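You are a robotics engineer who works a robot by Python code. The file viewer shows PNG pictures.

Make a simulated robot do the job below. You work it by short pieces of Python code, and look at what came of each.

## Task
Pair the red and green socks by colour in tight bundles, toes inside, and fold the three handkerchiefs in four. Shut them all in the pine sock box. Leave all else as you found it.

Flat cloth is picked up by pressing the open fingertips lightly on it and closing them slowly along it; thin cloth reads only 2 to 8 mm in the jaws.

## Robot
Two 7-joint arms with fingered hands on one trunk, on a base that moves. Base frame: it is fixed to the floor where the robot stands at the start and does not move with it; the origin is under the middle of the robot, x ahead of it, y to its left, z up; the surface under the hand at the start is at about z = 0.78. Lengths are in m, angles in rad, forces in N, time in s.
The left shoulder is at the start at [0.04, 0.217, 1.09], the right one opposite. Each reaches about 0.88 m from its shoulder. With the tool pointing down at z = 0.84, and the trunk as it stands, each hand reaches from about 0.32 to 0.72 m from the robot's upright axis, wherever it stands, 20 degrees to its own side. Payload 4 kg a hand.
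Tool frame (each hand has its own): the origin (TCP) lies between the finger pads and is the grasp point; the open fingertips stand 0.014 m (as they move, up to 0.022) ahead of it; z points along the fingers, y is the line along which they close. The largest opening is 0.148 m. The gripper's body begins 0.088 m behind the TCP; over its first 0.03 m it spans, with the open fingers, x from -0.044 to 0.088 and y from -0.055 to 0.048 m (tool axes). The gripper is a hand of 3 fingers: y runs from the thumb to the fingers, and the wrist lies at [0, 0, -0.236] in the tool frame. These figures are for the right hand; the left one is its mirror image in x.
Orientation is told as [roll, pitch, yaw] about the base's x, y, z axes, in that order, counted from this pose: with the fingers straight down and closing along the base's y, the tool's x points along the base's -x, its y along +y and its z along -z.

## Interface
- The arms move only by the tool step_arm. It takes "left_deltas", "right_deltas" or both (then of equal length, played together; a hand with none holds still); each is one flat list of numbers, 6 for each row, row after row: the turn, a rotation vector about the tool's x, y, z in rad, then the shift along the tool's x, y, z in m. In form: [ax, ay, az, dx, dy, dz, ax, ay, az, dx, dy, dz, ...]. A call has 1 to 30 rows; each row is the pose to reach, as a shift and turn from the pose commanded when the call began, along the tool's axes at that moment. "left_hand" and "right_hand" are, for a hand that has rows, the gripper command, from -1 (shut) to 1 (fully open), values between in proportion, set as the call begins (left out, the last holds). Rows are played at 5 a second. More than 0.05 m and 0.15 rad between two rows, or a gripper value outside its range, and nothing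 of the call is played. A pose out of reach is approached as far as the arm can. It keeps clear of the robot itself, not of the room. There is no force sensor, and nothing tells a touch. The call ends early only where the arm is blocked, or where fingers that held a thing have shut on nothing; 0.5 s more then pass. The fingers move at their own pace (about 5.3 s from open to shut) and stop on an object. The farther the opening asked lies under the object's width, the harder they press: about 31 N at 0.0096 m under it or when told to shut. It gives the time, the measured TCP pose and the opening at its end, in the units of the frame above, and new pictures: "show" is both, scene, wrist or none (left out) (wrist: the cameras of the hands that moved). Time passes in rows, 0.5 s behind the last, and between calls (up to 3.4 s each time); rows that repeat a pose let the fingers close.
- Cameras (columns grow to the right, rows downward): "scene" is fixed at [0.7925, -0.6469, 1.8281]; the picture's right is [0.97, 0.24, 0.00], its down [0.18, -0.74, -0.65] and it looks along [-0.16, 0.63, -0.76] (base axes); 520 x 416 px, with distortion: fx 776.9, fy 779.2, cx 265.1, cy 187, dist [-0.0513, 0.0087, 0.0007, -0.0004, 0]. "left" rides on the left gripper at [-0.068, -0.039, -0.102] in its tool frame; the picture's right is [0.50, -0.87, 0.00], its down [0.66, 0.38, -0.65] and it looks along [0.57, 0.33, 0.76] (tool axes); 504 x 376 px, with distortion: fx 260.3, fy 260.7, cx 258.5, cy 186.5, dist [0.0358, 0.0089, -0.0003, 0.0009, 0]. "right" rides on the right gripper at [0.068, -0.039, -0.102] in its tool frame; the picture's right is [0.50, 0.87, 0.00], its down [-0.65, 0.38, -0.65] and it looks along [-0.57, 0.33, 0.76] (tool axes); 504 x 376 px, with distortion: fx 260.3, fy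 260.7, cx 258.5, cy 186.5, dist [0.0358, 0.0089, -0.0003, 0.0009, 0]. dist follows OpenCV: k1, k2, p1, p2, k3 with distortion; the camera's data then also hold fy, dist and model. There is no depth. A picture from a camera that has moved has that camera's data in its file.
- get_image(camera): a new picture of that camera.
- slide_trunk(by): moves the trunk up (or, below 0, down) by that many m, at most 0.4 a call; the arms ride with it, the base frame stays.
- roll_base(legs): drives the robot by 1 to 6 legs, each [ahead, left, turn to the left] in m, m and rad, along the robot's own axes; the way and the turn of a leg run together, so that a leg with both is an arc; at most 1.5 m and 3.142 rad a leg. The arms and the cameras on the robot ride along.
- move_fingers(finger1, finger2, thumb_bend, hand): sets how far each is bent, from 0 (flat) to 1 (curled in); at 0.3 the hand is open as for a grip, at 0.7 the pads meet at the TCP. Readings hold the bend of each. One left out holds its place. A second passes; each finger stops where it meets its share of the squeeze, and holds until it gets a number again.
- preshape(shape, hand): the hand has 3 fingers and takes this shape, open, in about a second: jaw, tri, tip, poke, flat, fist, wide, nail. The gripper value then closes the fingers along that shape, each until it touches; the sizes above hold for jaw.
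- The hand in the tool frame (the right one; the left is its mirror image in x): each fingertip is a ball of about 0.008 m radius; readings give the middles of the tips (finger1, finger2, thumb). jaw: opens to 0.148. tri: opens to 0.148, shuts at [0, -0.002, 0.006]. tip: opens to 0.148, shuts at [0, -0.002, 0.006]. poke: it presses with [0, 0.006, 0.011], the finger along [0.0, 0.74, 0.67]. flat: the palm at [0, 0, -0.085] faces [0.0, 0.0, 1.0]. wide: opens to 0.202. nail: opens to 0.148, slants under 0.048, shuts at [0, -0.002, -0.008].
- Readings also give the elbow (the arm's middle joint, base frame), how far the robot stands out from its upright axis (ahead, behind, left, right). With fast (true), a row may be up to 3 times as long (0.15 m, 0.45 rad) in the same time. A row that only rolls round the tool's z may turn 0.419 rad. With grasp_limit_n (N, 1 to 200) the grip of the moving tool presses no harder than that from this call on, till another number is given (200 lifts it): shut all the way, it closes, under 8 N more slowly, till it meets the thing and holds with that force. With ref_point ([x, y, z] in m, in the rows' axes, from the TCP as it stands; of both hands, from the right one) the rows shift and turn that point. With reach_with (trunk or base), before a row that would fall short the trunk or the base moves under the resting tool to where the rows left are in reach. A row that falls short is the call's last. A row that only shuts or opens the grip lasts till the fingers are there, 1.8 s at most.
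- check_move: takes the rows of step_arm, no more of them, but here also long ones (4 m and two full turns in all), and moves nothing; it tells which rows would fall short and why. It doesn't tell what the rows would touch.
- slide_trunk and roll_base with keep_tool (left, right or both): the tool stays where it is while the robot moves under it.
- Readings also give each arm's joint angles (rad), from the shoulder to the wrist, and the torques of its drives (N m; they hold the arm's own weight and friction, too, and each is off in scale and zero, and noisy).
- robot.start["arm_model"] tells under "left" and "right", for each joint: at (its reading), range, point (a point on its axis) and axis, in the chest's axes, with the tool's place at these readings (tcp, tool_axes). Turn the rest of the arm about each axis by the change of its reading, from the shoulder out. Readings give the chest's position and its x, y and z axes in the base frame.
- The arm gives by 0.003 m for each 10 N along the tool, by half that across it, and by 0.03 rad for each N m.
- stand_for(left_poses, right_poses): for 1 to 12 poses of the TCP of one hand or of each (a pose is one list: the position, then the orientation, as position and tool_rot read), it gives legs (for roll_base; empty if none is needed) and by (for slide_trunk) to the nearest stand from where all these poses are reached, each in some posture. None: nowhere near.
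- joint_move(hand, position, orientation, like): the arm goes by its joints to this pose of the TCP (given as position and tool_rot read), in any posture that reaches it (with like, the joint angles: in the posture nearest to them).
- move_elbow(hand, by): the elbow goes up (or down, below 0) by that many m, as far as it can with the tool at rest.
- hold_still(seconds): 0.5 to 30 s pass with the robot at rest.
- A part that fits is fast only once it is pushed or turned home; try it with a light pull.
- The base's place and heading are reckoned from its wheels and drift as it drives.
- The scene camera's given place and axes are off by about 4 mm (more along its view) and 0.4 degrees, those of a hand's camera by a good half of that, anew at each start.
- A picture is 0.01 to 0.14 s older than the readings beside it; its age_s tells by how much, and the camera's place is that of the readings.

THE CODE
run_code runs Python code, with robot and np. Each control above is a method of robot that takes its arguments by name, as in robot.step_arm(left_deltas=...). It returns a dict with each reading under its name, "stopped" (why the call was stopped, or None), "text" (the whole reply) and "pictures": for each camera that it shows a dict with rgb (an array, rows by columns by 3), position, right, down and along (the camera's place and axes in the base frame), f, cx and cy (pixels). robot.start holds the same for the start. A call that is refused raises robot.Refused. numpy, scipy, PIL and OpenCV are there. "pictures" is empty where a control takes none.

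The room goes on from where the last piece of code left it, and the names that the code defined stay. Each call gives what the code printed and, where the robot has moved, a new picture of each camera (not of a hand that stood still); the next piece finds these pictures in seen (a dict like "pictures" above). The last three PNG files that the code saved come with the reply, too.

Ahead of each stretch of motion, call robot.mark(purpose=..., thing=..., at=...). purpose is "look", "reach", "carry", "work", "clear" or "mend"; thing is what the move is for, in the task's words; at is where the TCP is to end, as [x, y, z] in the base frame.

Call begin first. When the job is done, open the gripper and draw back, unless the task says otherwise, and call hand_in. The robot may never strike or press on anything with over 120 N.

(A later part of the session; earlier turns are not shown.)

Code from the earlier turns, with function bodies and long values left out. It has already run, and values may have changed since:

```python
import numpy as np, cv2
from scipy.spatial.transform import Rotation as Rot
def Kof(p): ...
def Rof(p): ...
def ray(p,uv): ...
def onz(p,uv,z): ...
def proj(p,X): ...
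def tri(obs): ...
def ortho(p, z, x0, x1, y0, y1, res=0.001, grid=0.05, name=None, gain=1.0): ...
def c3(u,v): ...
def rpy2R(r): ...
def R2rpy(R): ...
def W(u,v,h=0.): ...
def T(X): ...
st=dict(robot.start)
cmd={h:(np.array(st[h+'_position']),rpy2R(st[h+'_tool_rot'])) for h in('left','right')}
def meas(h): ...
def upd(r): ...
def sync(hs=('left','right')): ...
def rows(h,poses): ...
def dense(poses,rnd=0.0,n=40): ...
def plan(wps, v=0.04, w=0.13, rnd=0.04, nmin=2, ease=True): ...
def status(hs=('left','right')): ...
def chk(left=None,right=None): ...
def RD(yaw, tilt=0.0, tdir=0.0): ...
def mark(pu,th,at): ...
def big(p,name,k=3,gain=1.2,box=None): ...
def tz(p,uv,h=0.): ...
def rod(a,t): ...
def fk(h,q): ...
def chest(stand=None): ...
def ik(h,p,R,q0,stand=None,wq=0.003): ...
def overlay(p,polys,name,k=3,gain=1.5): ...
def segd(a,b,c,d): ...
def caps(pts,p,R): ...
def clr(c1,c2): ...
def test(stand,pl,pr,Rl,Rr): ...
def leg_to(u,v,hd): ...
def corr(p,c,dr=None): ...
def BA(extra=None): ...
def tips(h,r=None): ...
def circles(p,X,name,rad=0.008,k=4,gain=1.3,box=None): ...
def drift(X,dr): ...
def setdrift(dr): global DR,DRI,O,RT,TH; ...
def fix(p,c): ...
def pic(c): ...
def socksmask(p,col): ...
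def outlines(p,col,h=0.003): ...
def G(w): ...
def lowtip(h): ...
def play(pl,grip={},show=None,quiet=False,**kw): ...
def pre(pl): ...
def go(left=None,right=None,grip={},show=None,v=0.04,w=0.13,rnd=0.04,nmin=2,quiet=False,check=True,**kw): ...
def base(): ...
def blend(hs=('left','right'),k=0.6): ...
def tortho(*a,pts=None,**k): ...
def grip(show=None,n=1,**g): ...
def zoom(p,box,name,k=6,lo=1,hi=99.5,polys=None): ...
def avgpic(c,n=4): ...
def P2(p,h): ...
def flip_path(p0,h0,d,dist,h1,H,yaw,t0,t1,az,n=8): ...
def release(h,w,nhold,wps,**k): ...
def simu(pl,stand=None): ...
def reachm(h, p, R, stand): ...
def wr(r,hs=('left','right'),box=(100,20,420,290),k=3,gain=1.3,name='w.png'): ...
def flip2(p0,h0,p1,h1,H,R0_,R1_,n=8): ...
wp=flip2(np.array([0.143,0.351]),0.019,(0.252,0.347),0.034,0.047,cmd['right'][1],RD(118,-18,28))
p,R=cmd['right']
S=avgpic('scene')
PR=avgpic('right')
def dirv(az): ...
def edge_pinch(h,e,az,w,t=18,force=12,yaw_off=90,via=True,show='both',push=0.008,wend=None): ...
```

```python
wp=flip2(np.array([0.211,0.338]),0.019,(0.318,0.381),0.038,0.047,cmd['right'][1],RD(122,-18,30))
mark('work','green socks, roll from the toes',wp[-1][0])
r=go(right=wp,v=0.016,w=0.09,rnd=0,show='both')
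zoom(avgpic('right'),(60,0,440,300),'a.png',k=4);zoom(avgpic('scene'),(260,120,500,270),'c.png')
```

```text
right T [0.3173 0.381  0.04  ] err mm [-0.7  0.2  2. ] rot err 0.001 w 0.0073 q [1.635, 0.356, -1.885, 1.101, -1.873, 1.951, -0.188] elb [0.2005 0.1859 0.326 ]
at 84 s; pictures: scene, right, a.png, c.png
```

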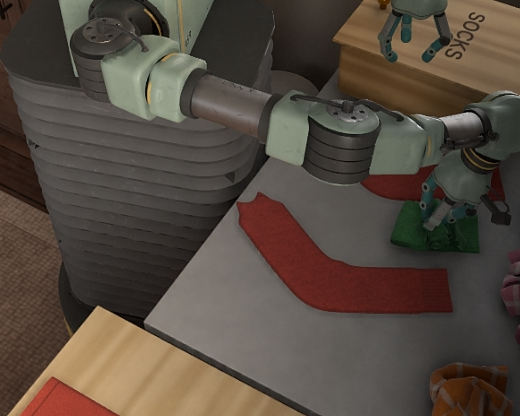

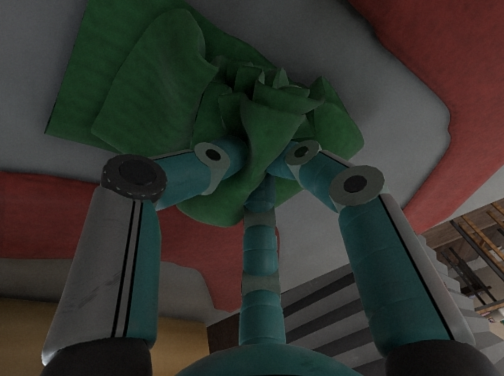

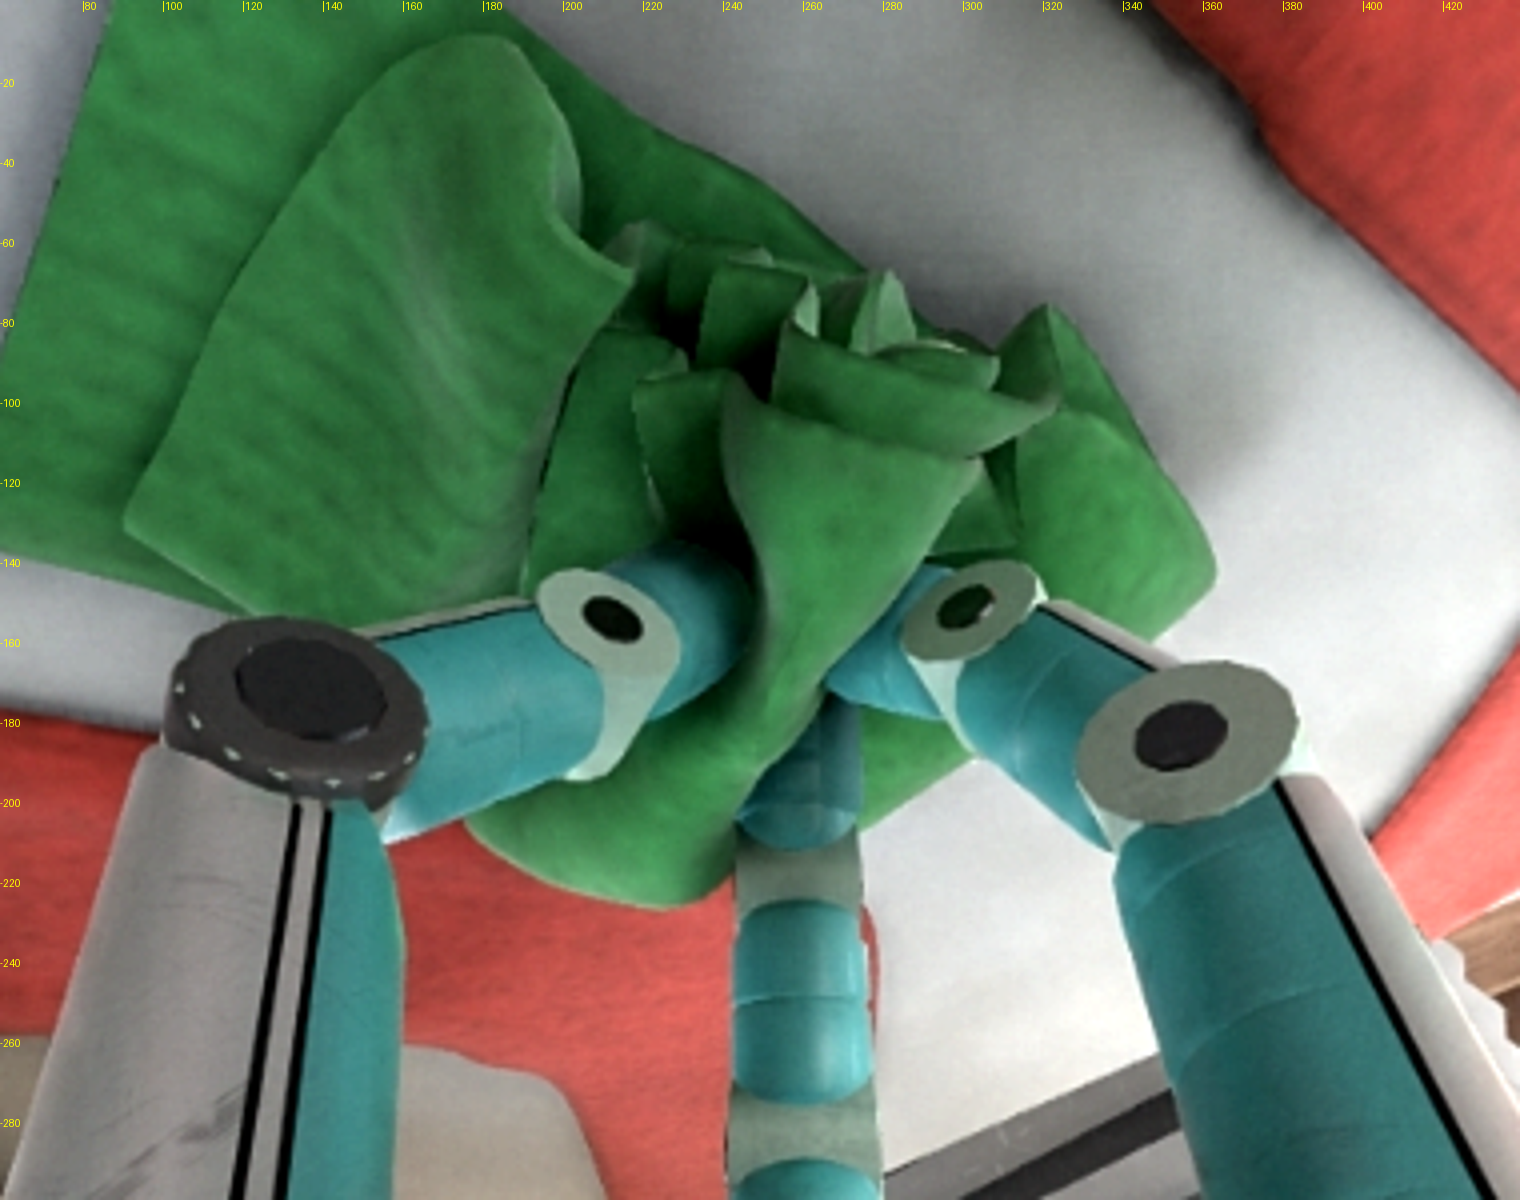

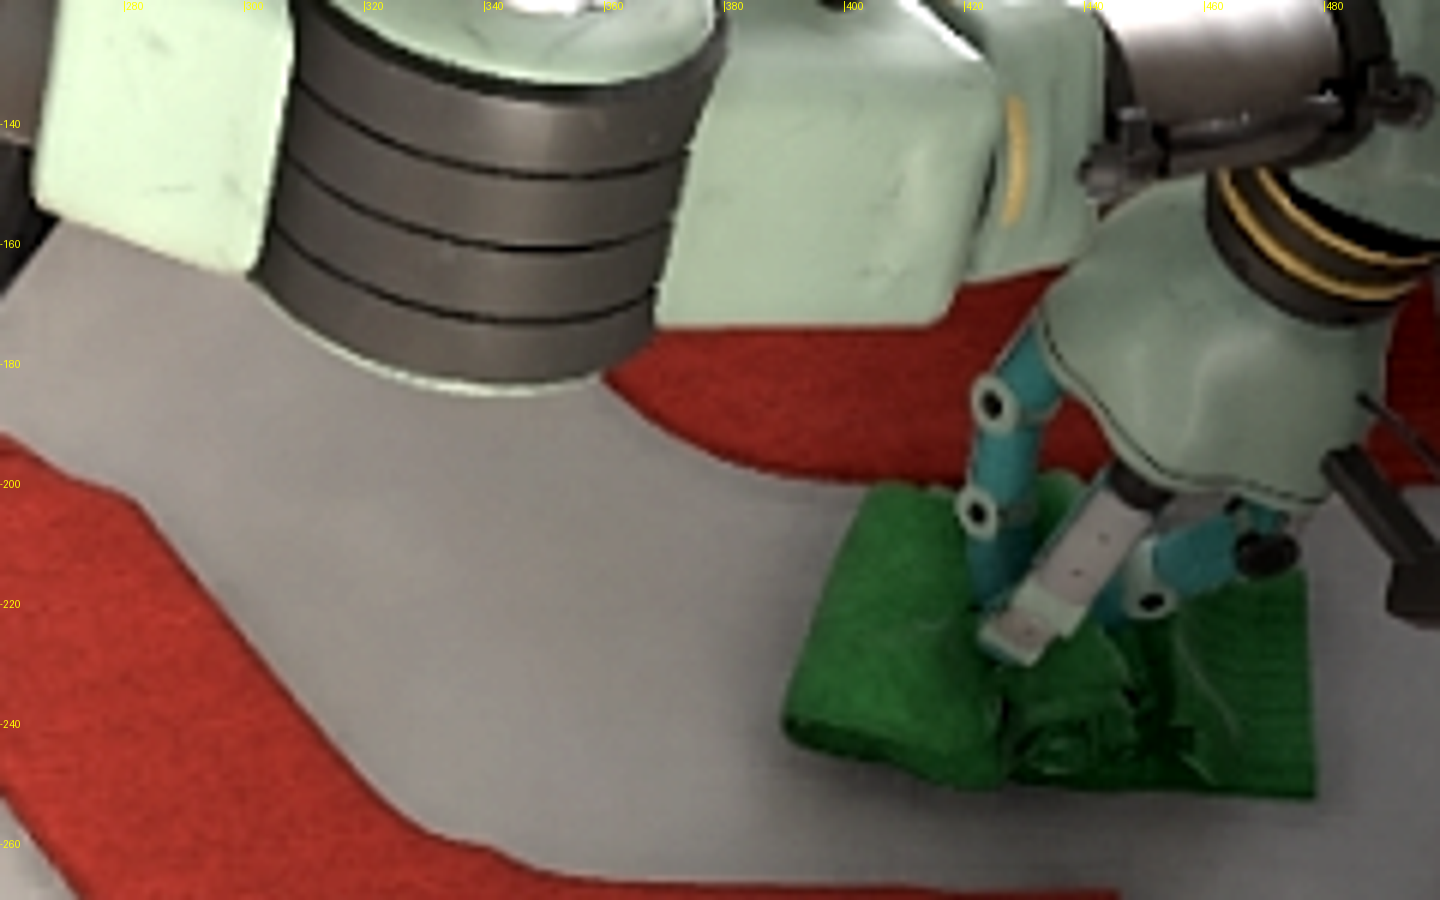

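```python
p,R=cmd['right']
mark('reach','green socks, roll from the toes',W(0.27,0.355,0.1))
r=release('right',0.066,4,[(p-R[:,2]*0.035,R),(W(0.268,0.355,0.105),RD(108,10,18))],show='both')
S=avgpic('scene');zoom(S,(340,160,520,280),'a.png',k=8);PR=avgpic('right');zoom(PR,(60,0,440,300),'b.png',k=4)
tortho(PR,0.02,0.2,0.44,0.28,0.50,res=0.0003,grid=0.02,name='c.png',gain=1.8)
```

```text
right T [0.268  0.3546 0.1055] err mm [-0.1 -0.4  0.5] rot err 0.004 w 0.0653 q [1.728, 0.733, -1.698, 1.974, -2.176, 1.723, 0.717] elb [0.1767 0.0502 0.355 ]
at 88 s; pictures: scene, right, a.png, b.png, c.png
```

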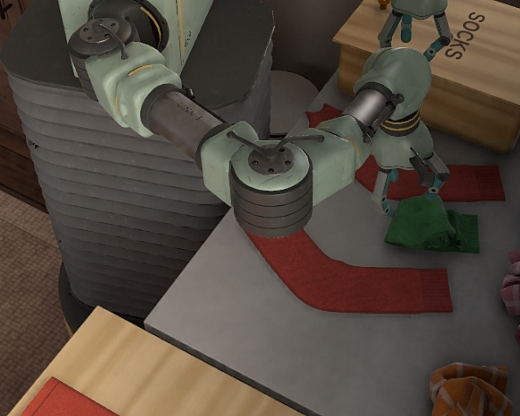

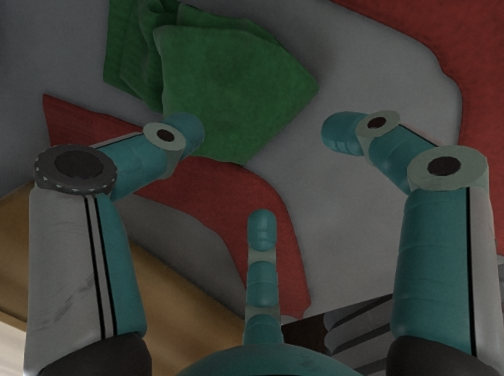

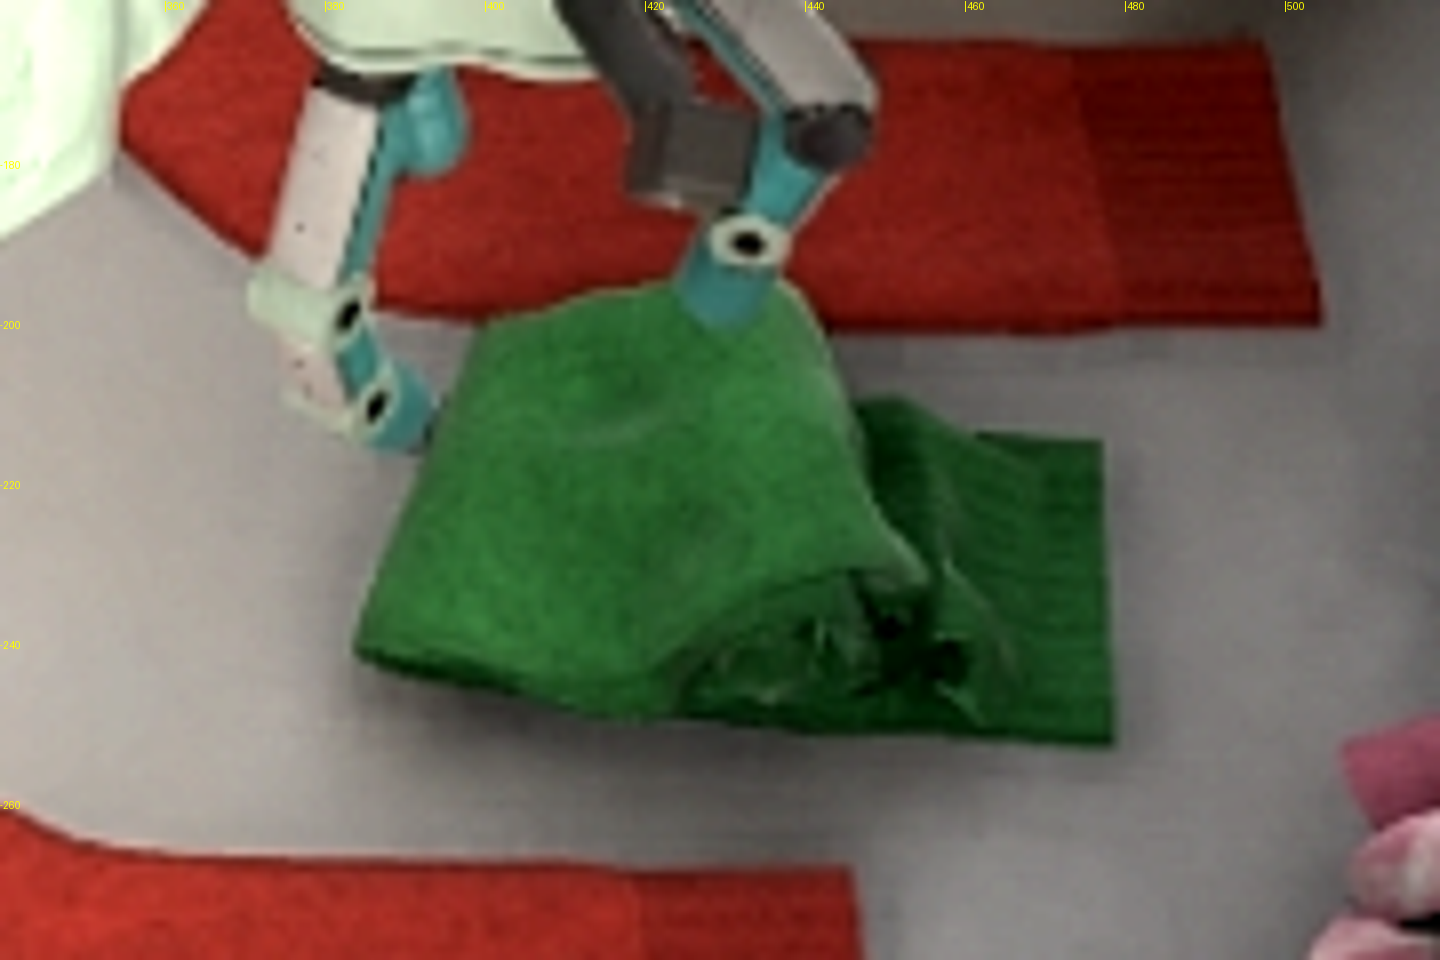

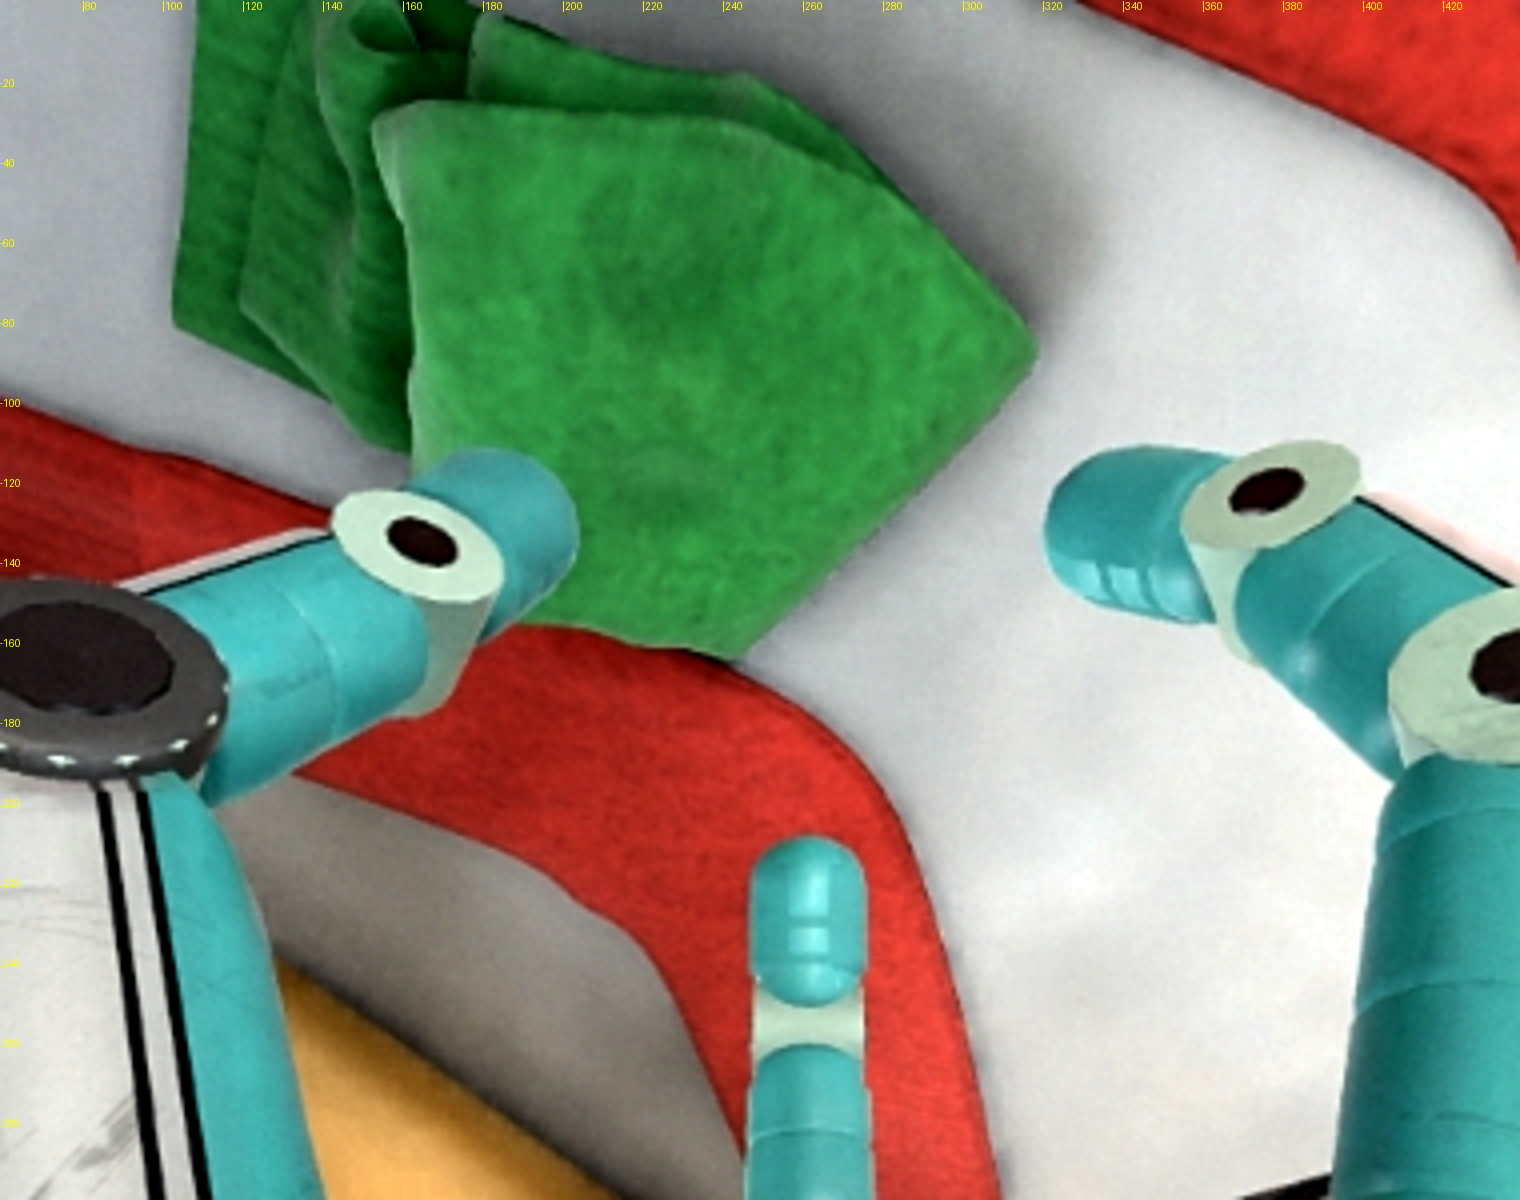

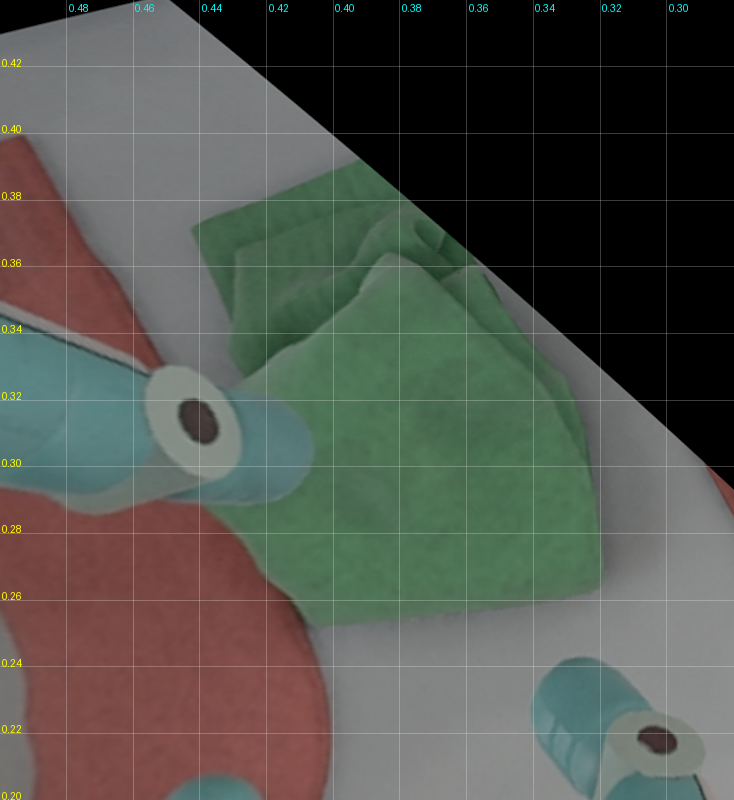

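```python
def ttri(*obs):
    X,e=tri(list(obs));print(T(X),e);return T(X)
A=ttri((S,(383.5,241)),(PR,(318,88)));B=ttri((S,(400,199)),(PR,(243,164)));C=ttri((S,(453,231)),(PR,(155,28)))
ttri((S,(477,214.5)),(PR,(103,80)))
```

```text
[0.2598 0.3227 0.0039] [array([0.4, 0.2]), array([0.5, 0.8])]
[0.2517 0.406  0.0207] [array([0.4, 0.5]), array([0.4, 1.2])]
[0.3578 0.372  0.0397] [array([ 0.4, -0.2]), array([1.4, 0. ])]
[0.3768 0.4539 0.0047] [array([-0.,  0.]), array([-0.,  0.])]
at 88 s; pictures: none, as the robot has not moved
```

```python
mark('reach','green socks, roll from the toes',W(0.28,0.368,0.018))
r=edge_pinch('right',(0.257,0.364),12,0.066,t=18,push=0.016)
zoom(avgpic('right'),(60,0,440,300),'a.png',k=4);zoom(avgpic('scene'),(340,160,520,280),'c.png',k=8)
```

```text
right T [0.2642 0.3655 0.0229] err mm [-0.6  0.   1.9] rot err 0.005 w 0.0655 q [1.545, 0.703, -1.765, 2.07, -2.515, 1.634, 1.052] elb [0.1829 0.0613 0.299 ]
[0.0033 0.0028 0.0219]
right T [0.2797 0.3682 0.0194] err mm [-1.  -0.5  2.7] rot err 0.005 w 0.0127 q [1.536, 0.693, -1.758, 2.009, -2.499, 1.607, 1.016] elb [0.184  0.0647 0.297 ]
[[0.0109, 0.0029, 0.0069], [-0.0104, 0.0025, 0.0065], [0.0005, -0.0195, 0.0054]] [0.004  0.0044 0.0124]
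at 99 s; pictures: scene, right, a.png, c.png
```

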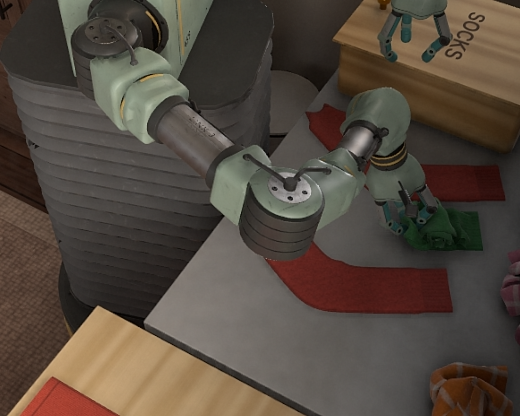

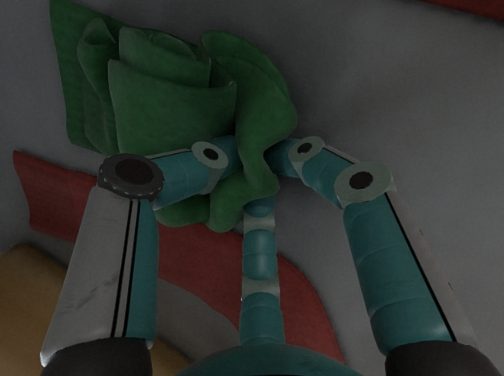

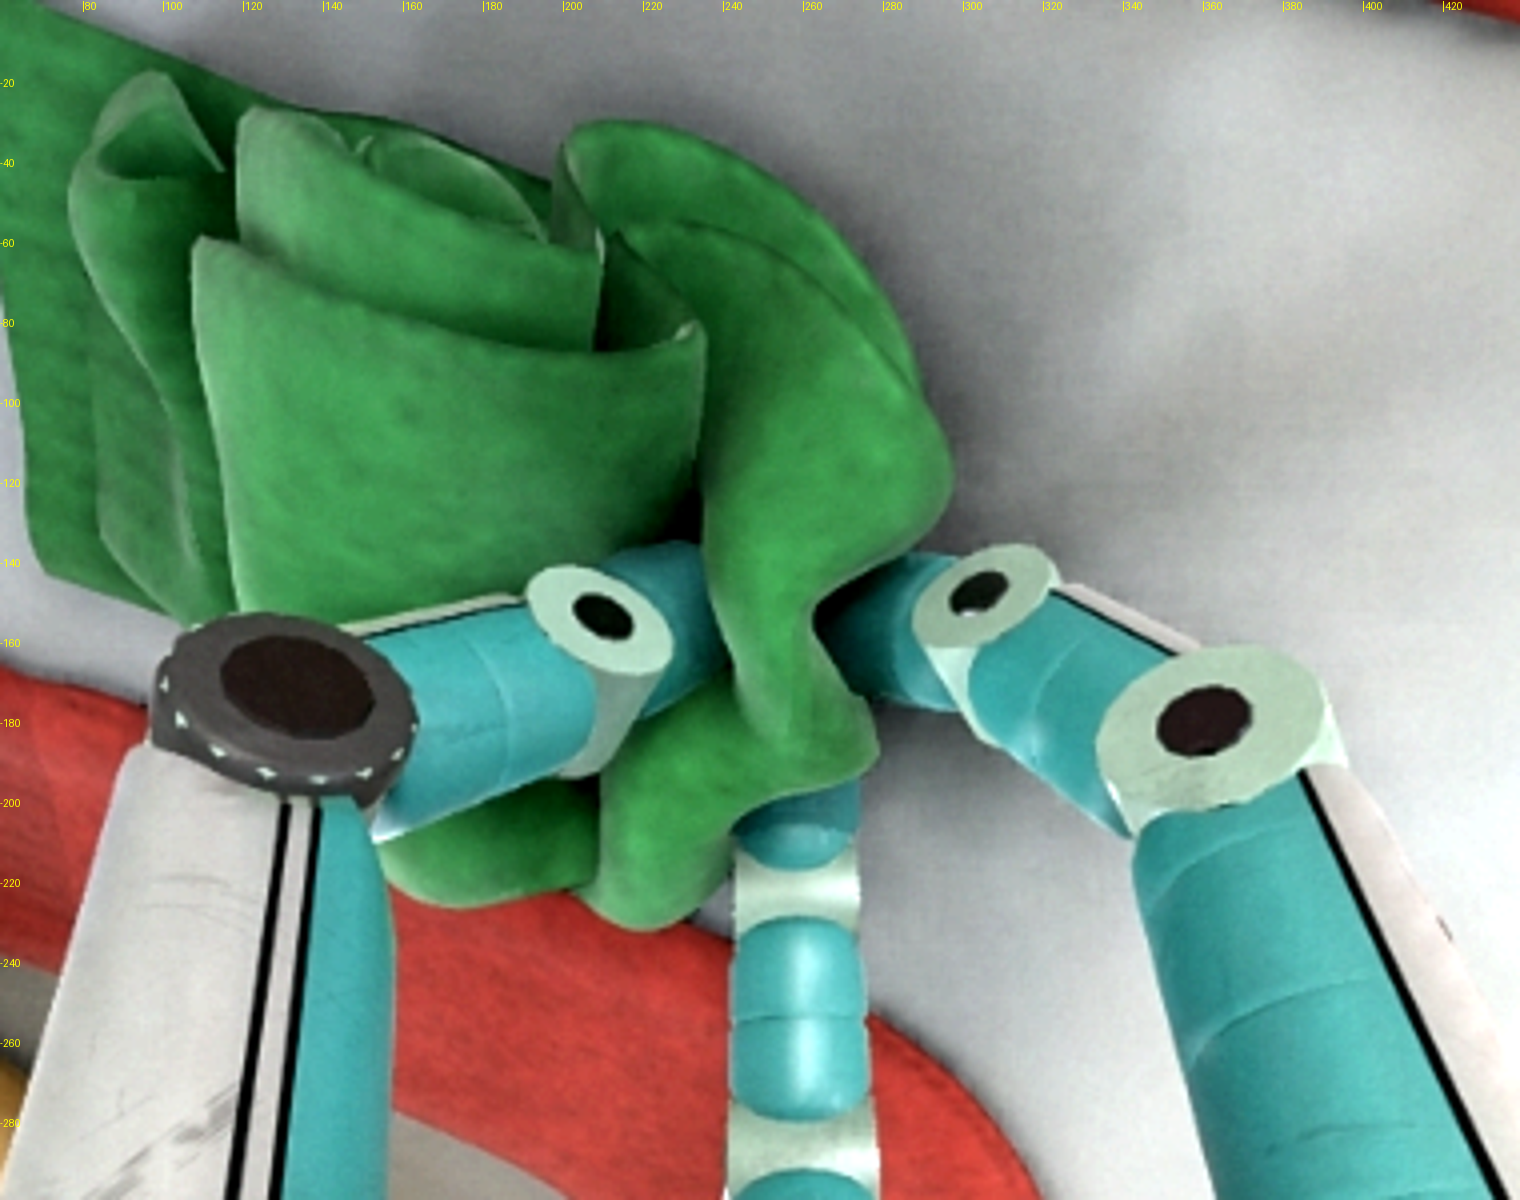

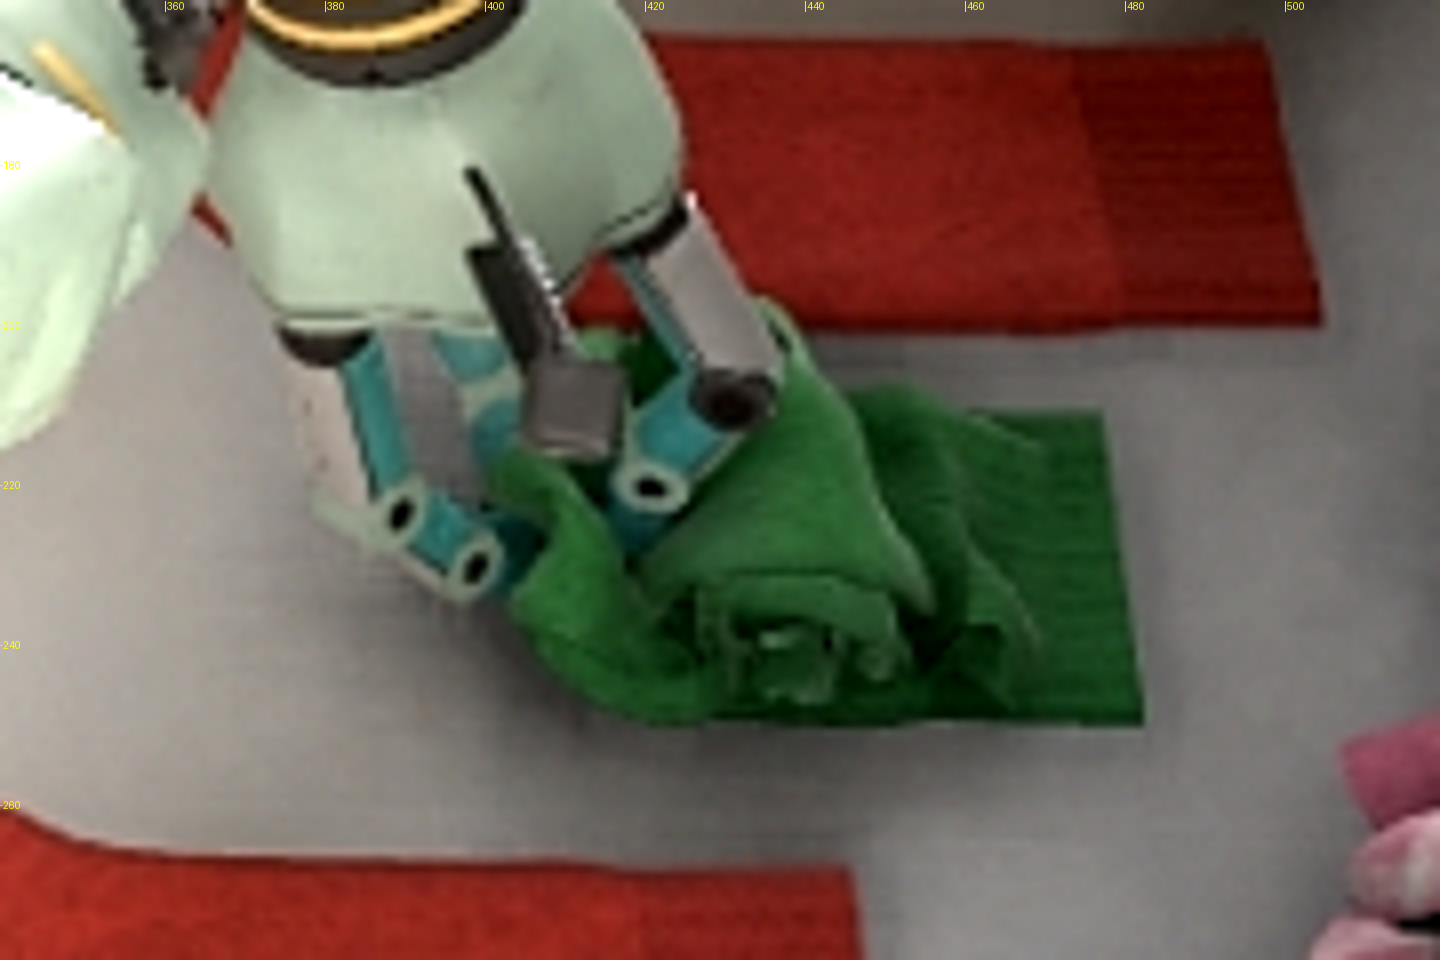

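```python
wp=flip2(np.array([0.28,0.369]),0.019,(0.383,0.419),0.042,0.04,cmd['right'][1],RD(118,-6,28))
mark('work','green socks, roll from the toes',wp[-1][0])
r=go(right=wp,v=0.015,w=0.09,rnd=0,show='both')
zoom(avgpic('right'),(60,0,440,300),'a.png',k=4);zoom(avgpic('scene'),(340,160,520,280),'c.png',k=8)
```

```text
right T [0.3828 0.4184 0.044 ] err mm [-0.4 -0.5  2. ] rot err 0.003 w 0.0115 q [1.613, 0.276, -1.812, 0.89, -1.913, 1.805, -0.154] elb [0.1993 0.2157 0.32  ]
at 102 s; pictures: scene, right, a.png, c.png
```

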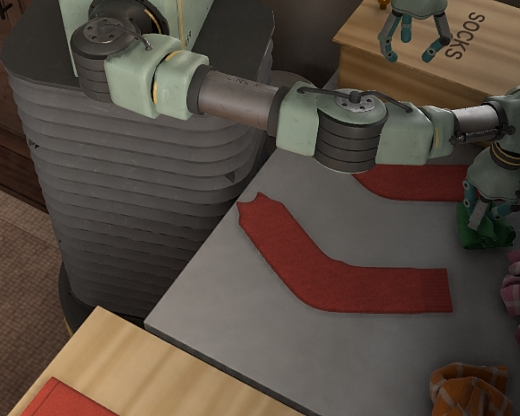

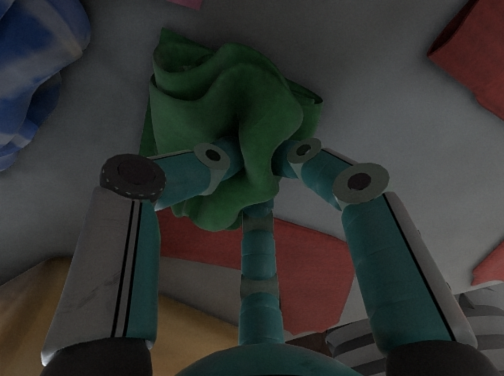

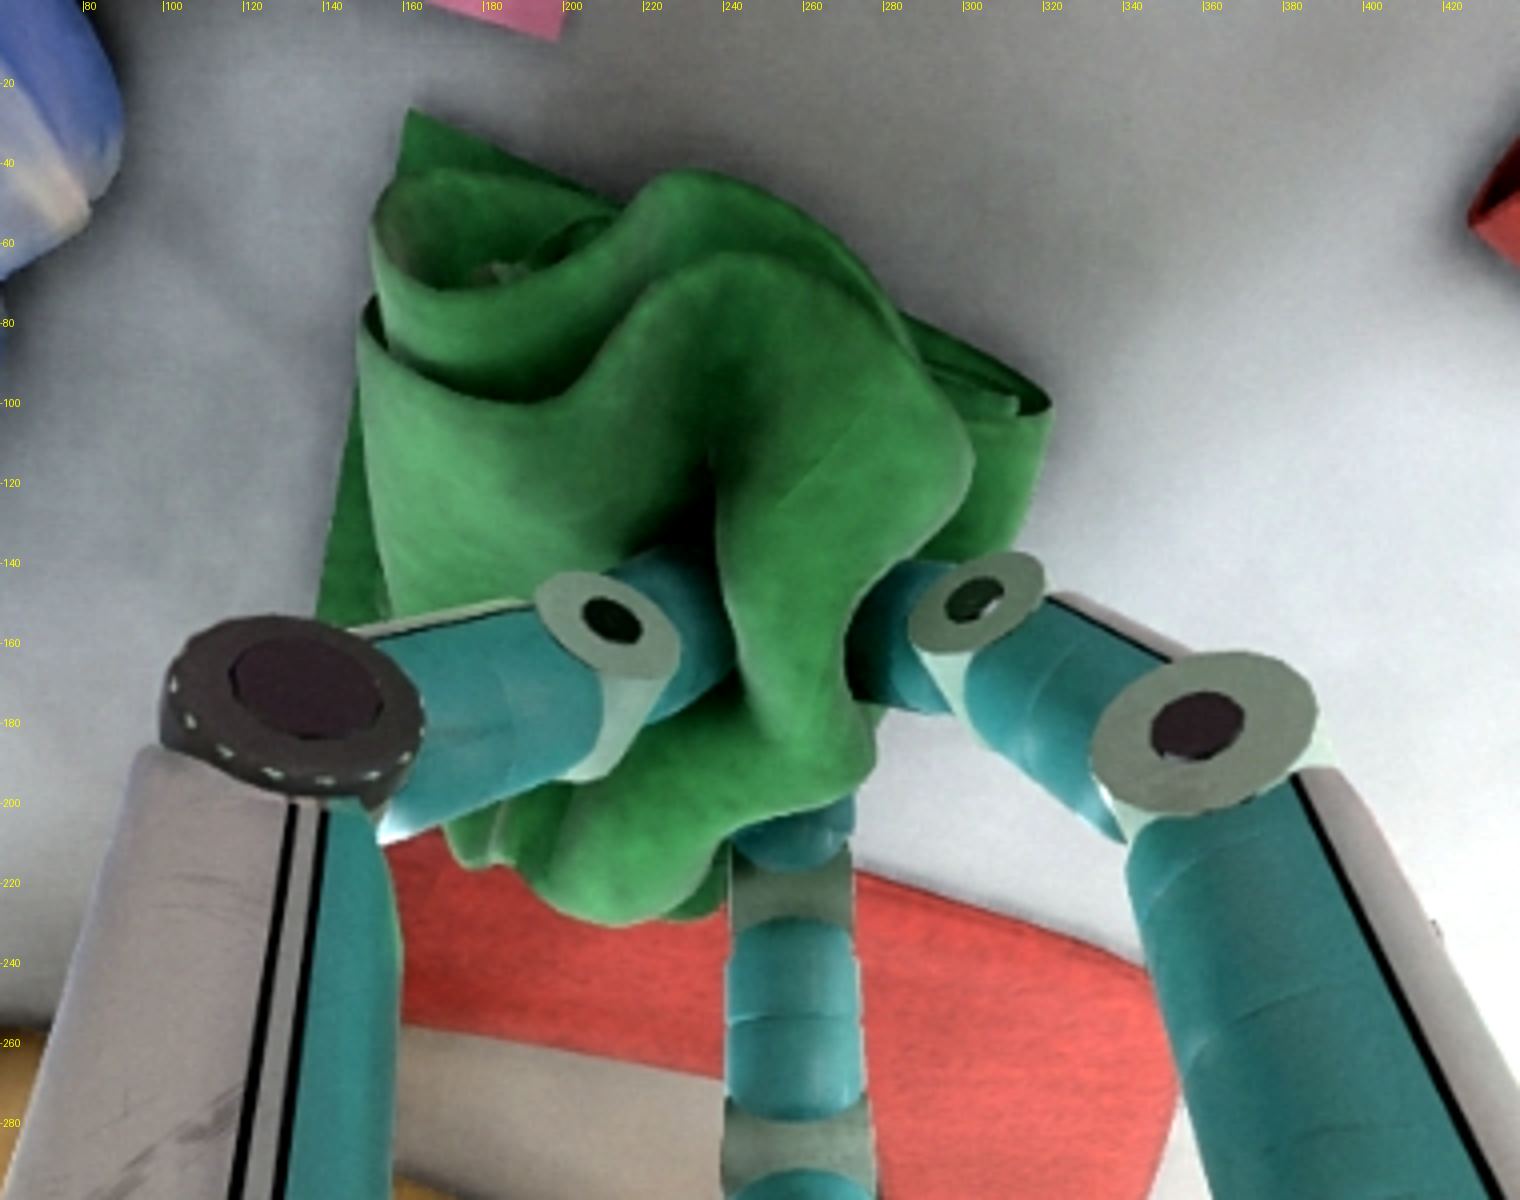

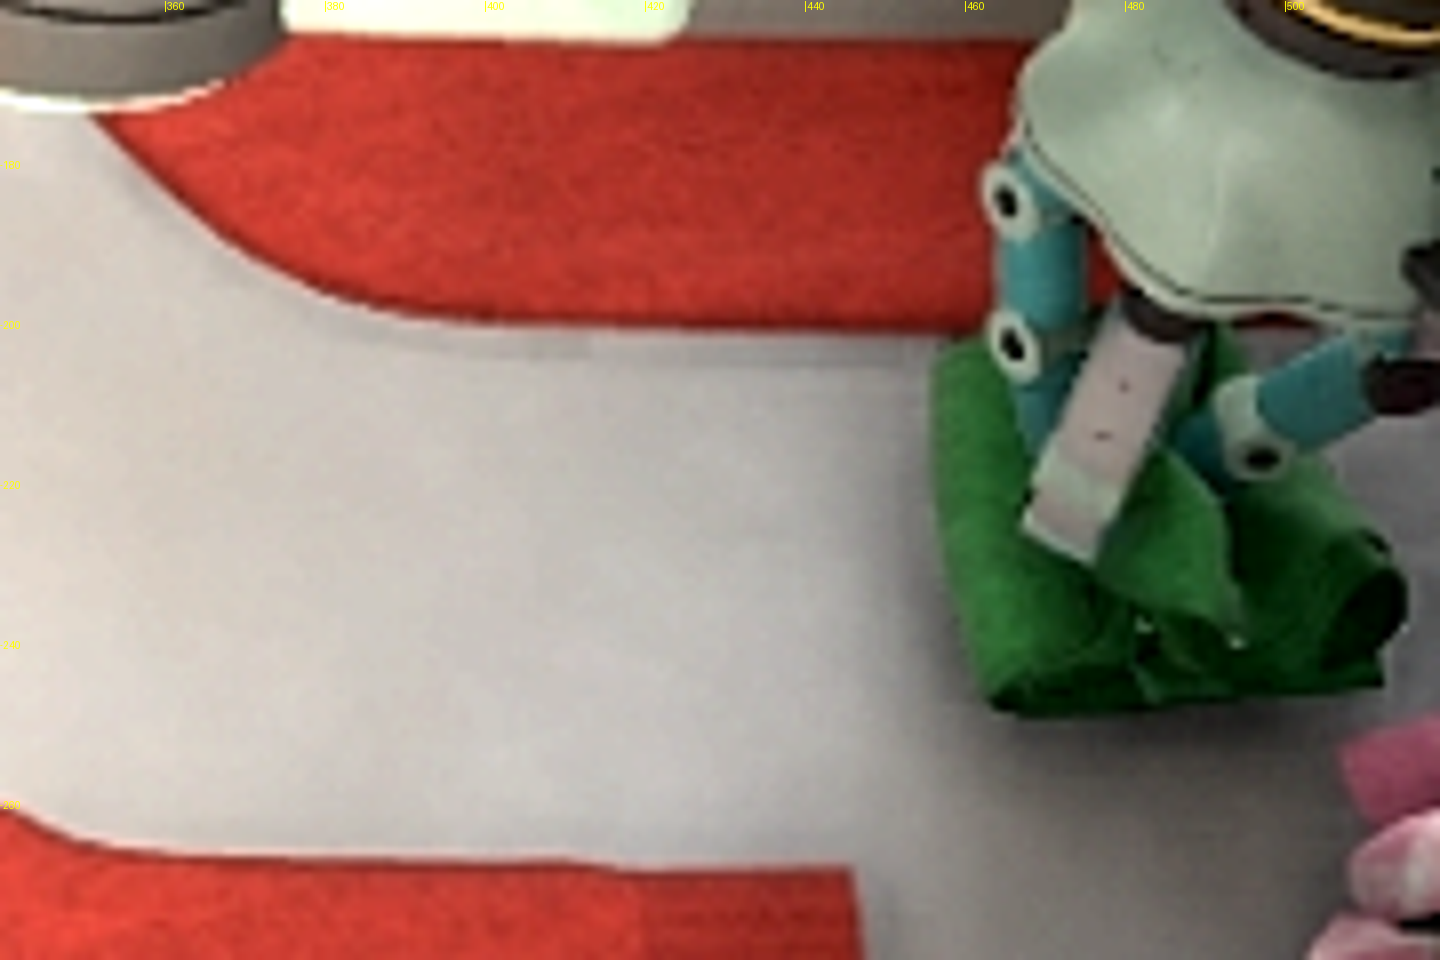

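```python
p,R=cmd['right']
mark('clear','green socks',W(0.36,0.42,0.13))
r=release('right',0.05,4,[(p-R[:,2]*0.04,R),(W(0.365,0.415,0.13),RD(118,8,28))],show='both')
S=avgpic('scene');zoom(S,(400,160,520,280),'a.png',k=9);PR=avgpic('right');zoom(PR,(60,0,440,300),'b.png',k=4)
tortho(PR,0.025,0.3,0.5,0.32,0.54,res=0.0003,grid=0.02,name='c.png',gain=1.9)
```

```text
right T [0.3649 0.415  0.1306] err mm [-0.1 -0.   0.6] rot err 0.006 w 0.0495 q [1.763, 0.494, -1.726, 1.407, -2.014, 1.696, 0.208] elb [0.1941 0.1352 0.372 ]
at 106 s; pictures: scene, right, a.png, b.png, c.png
```

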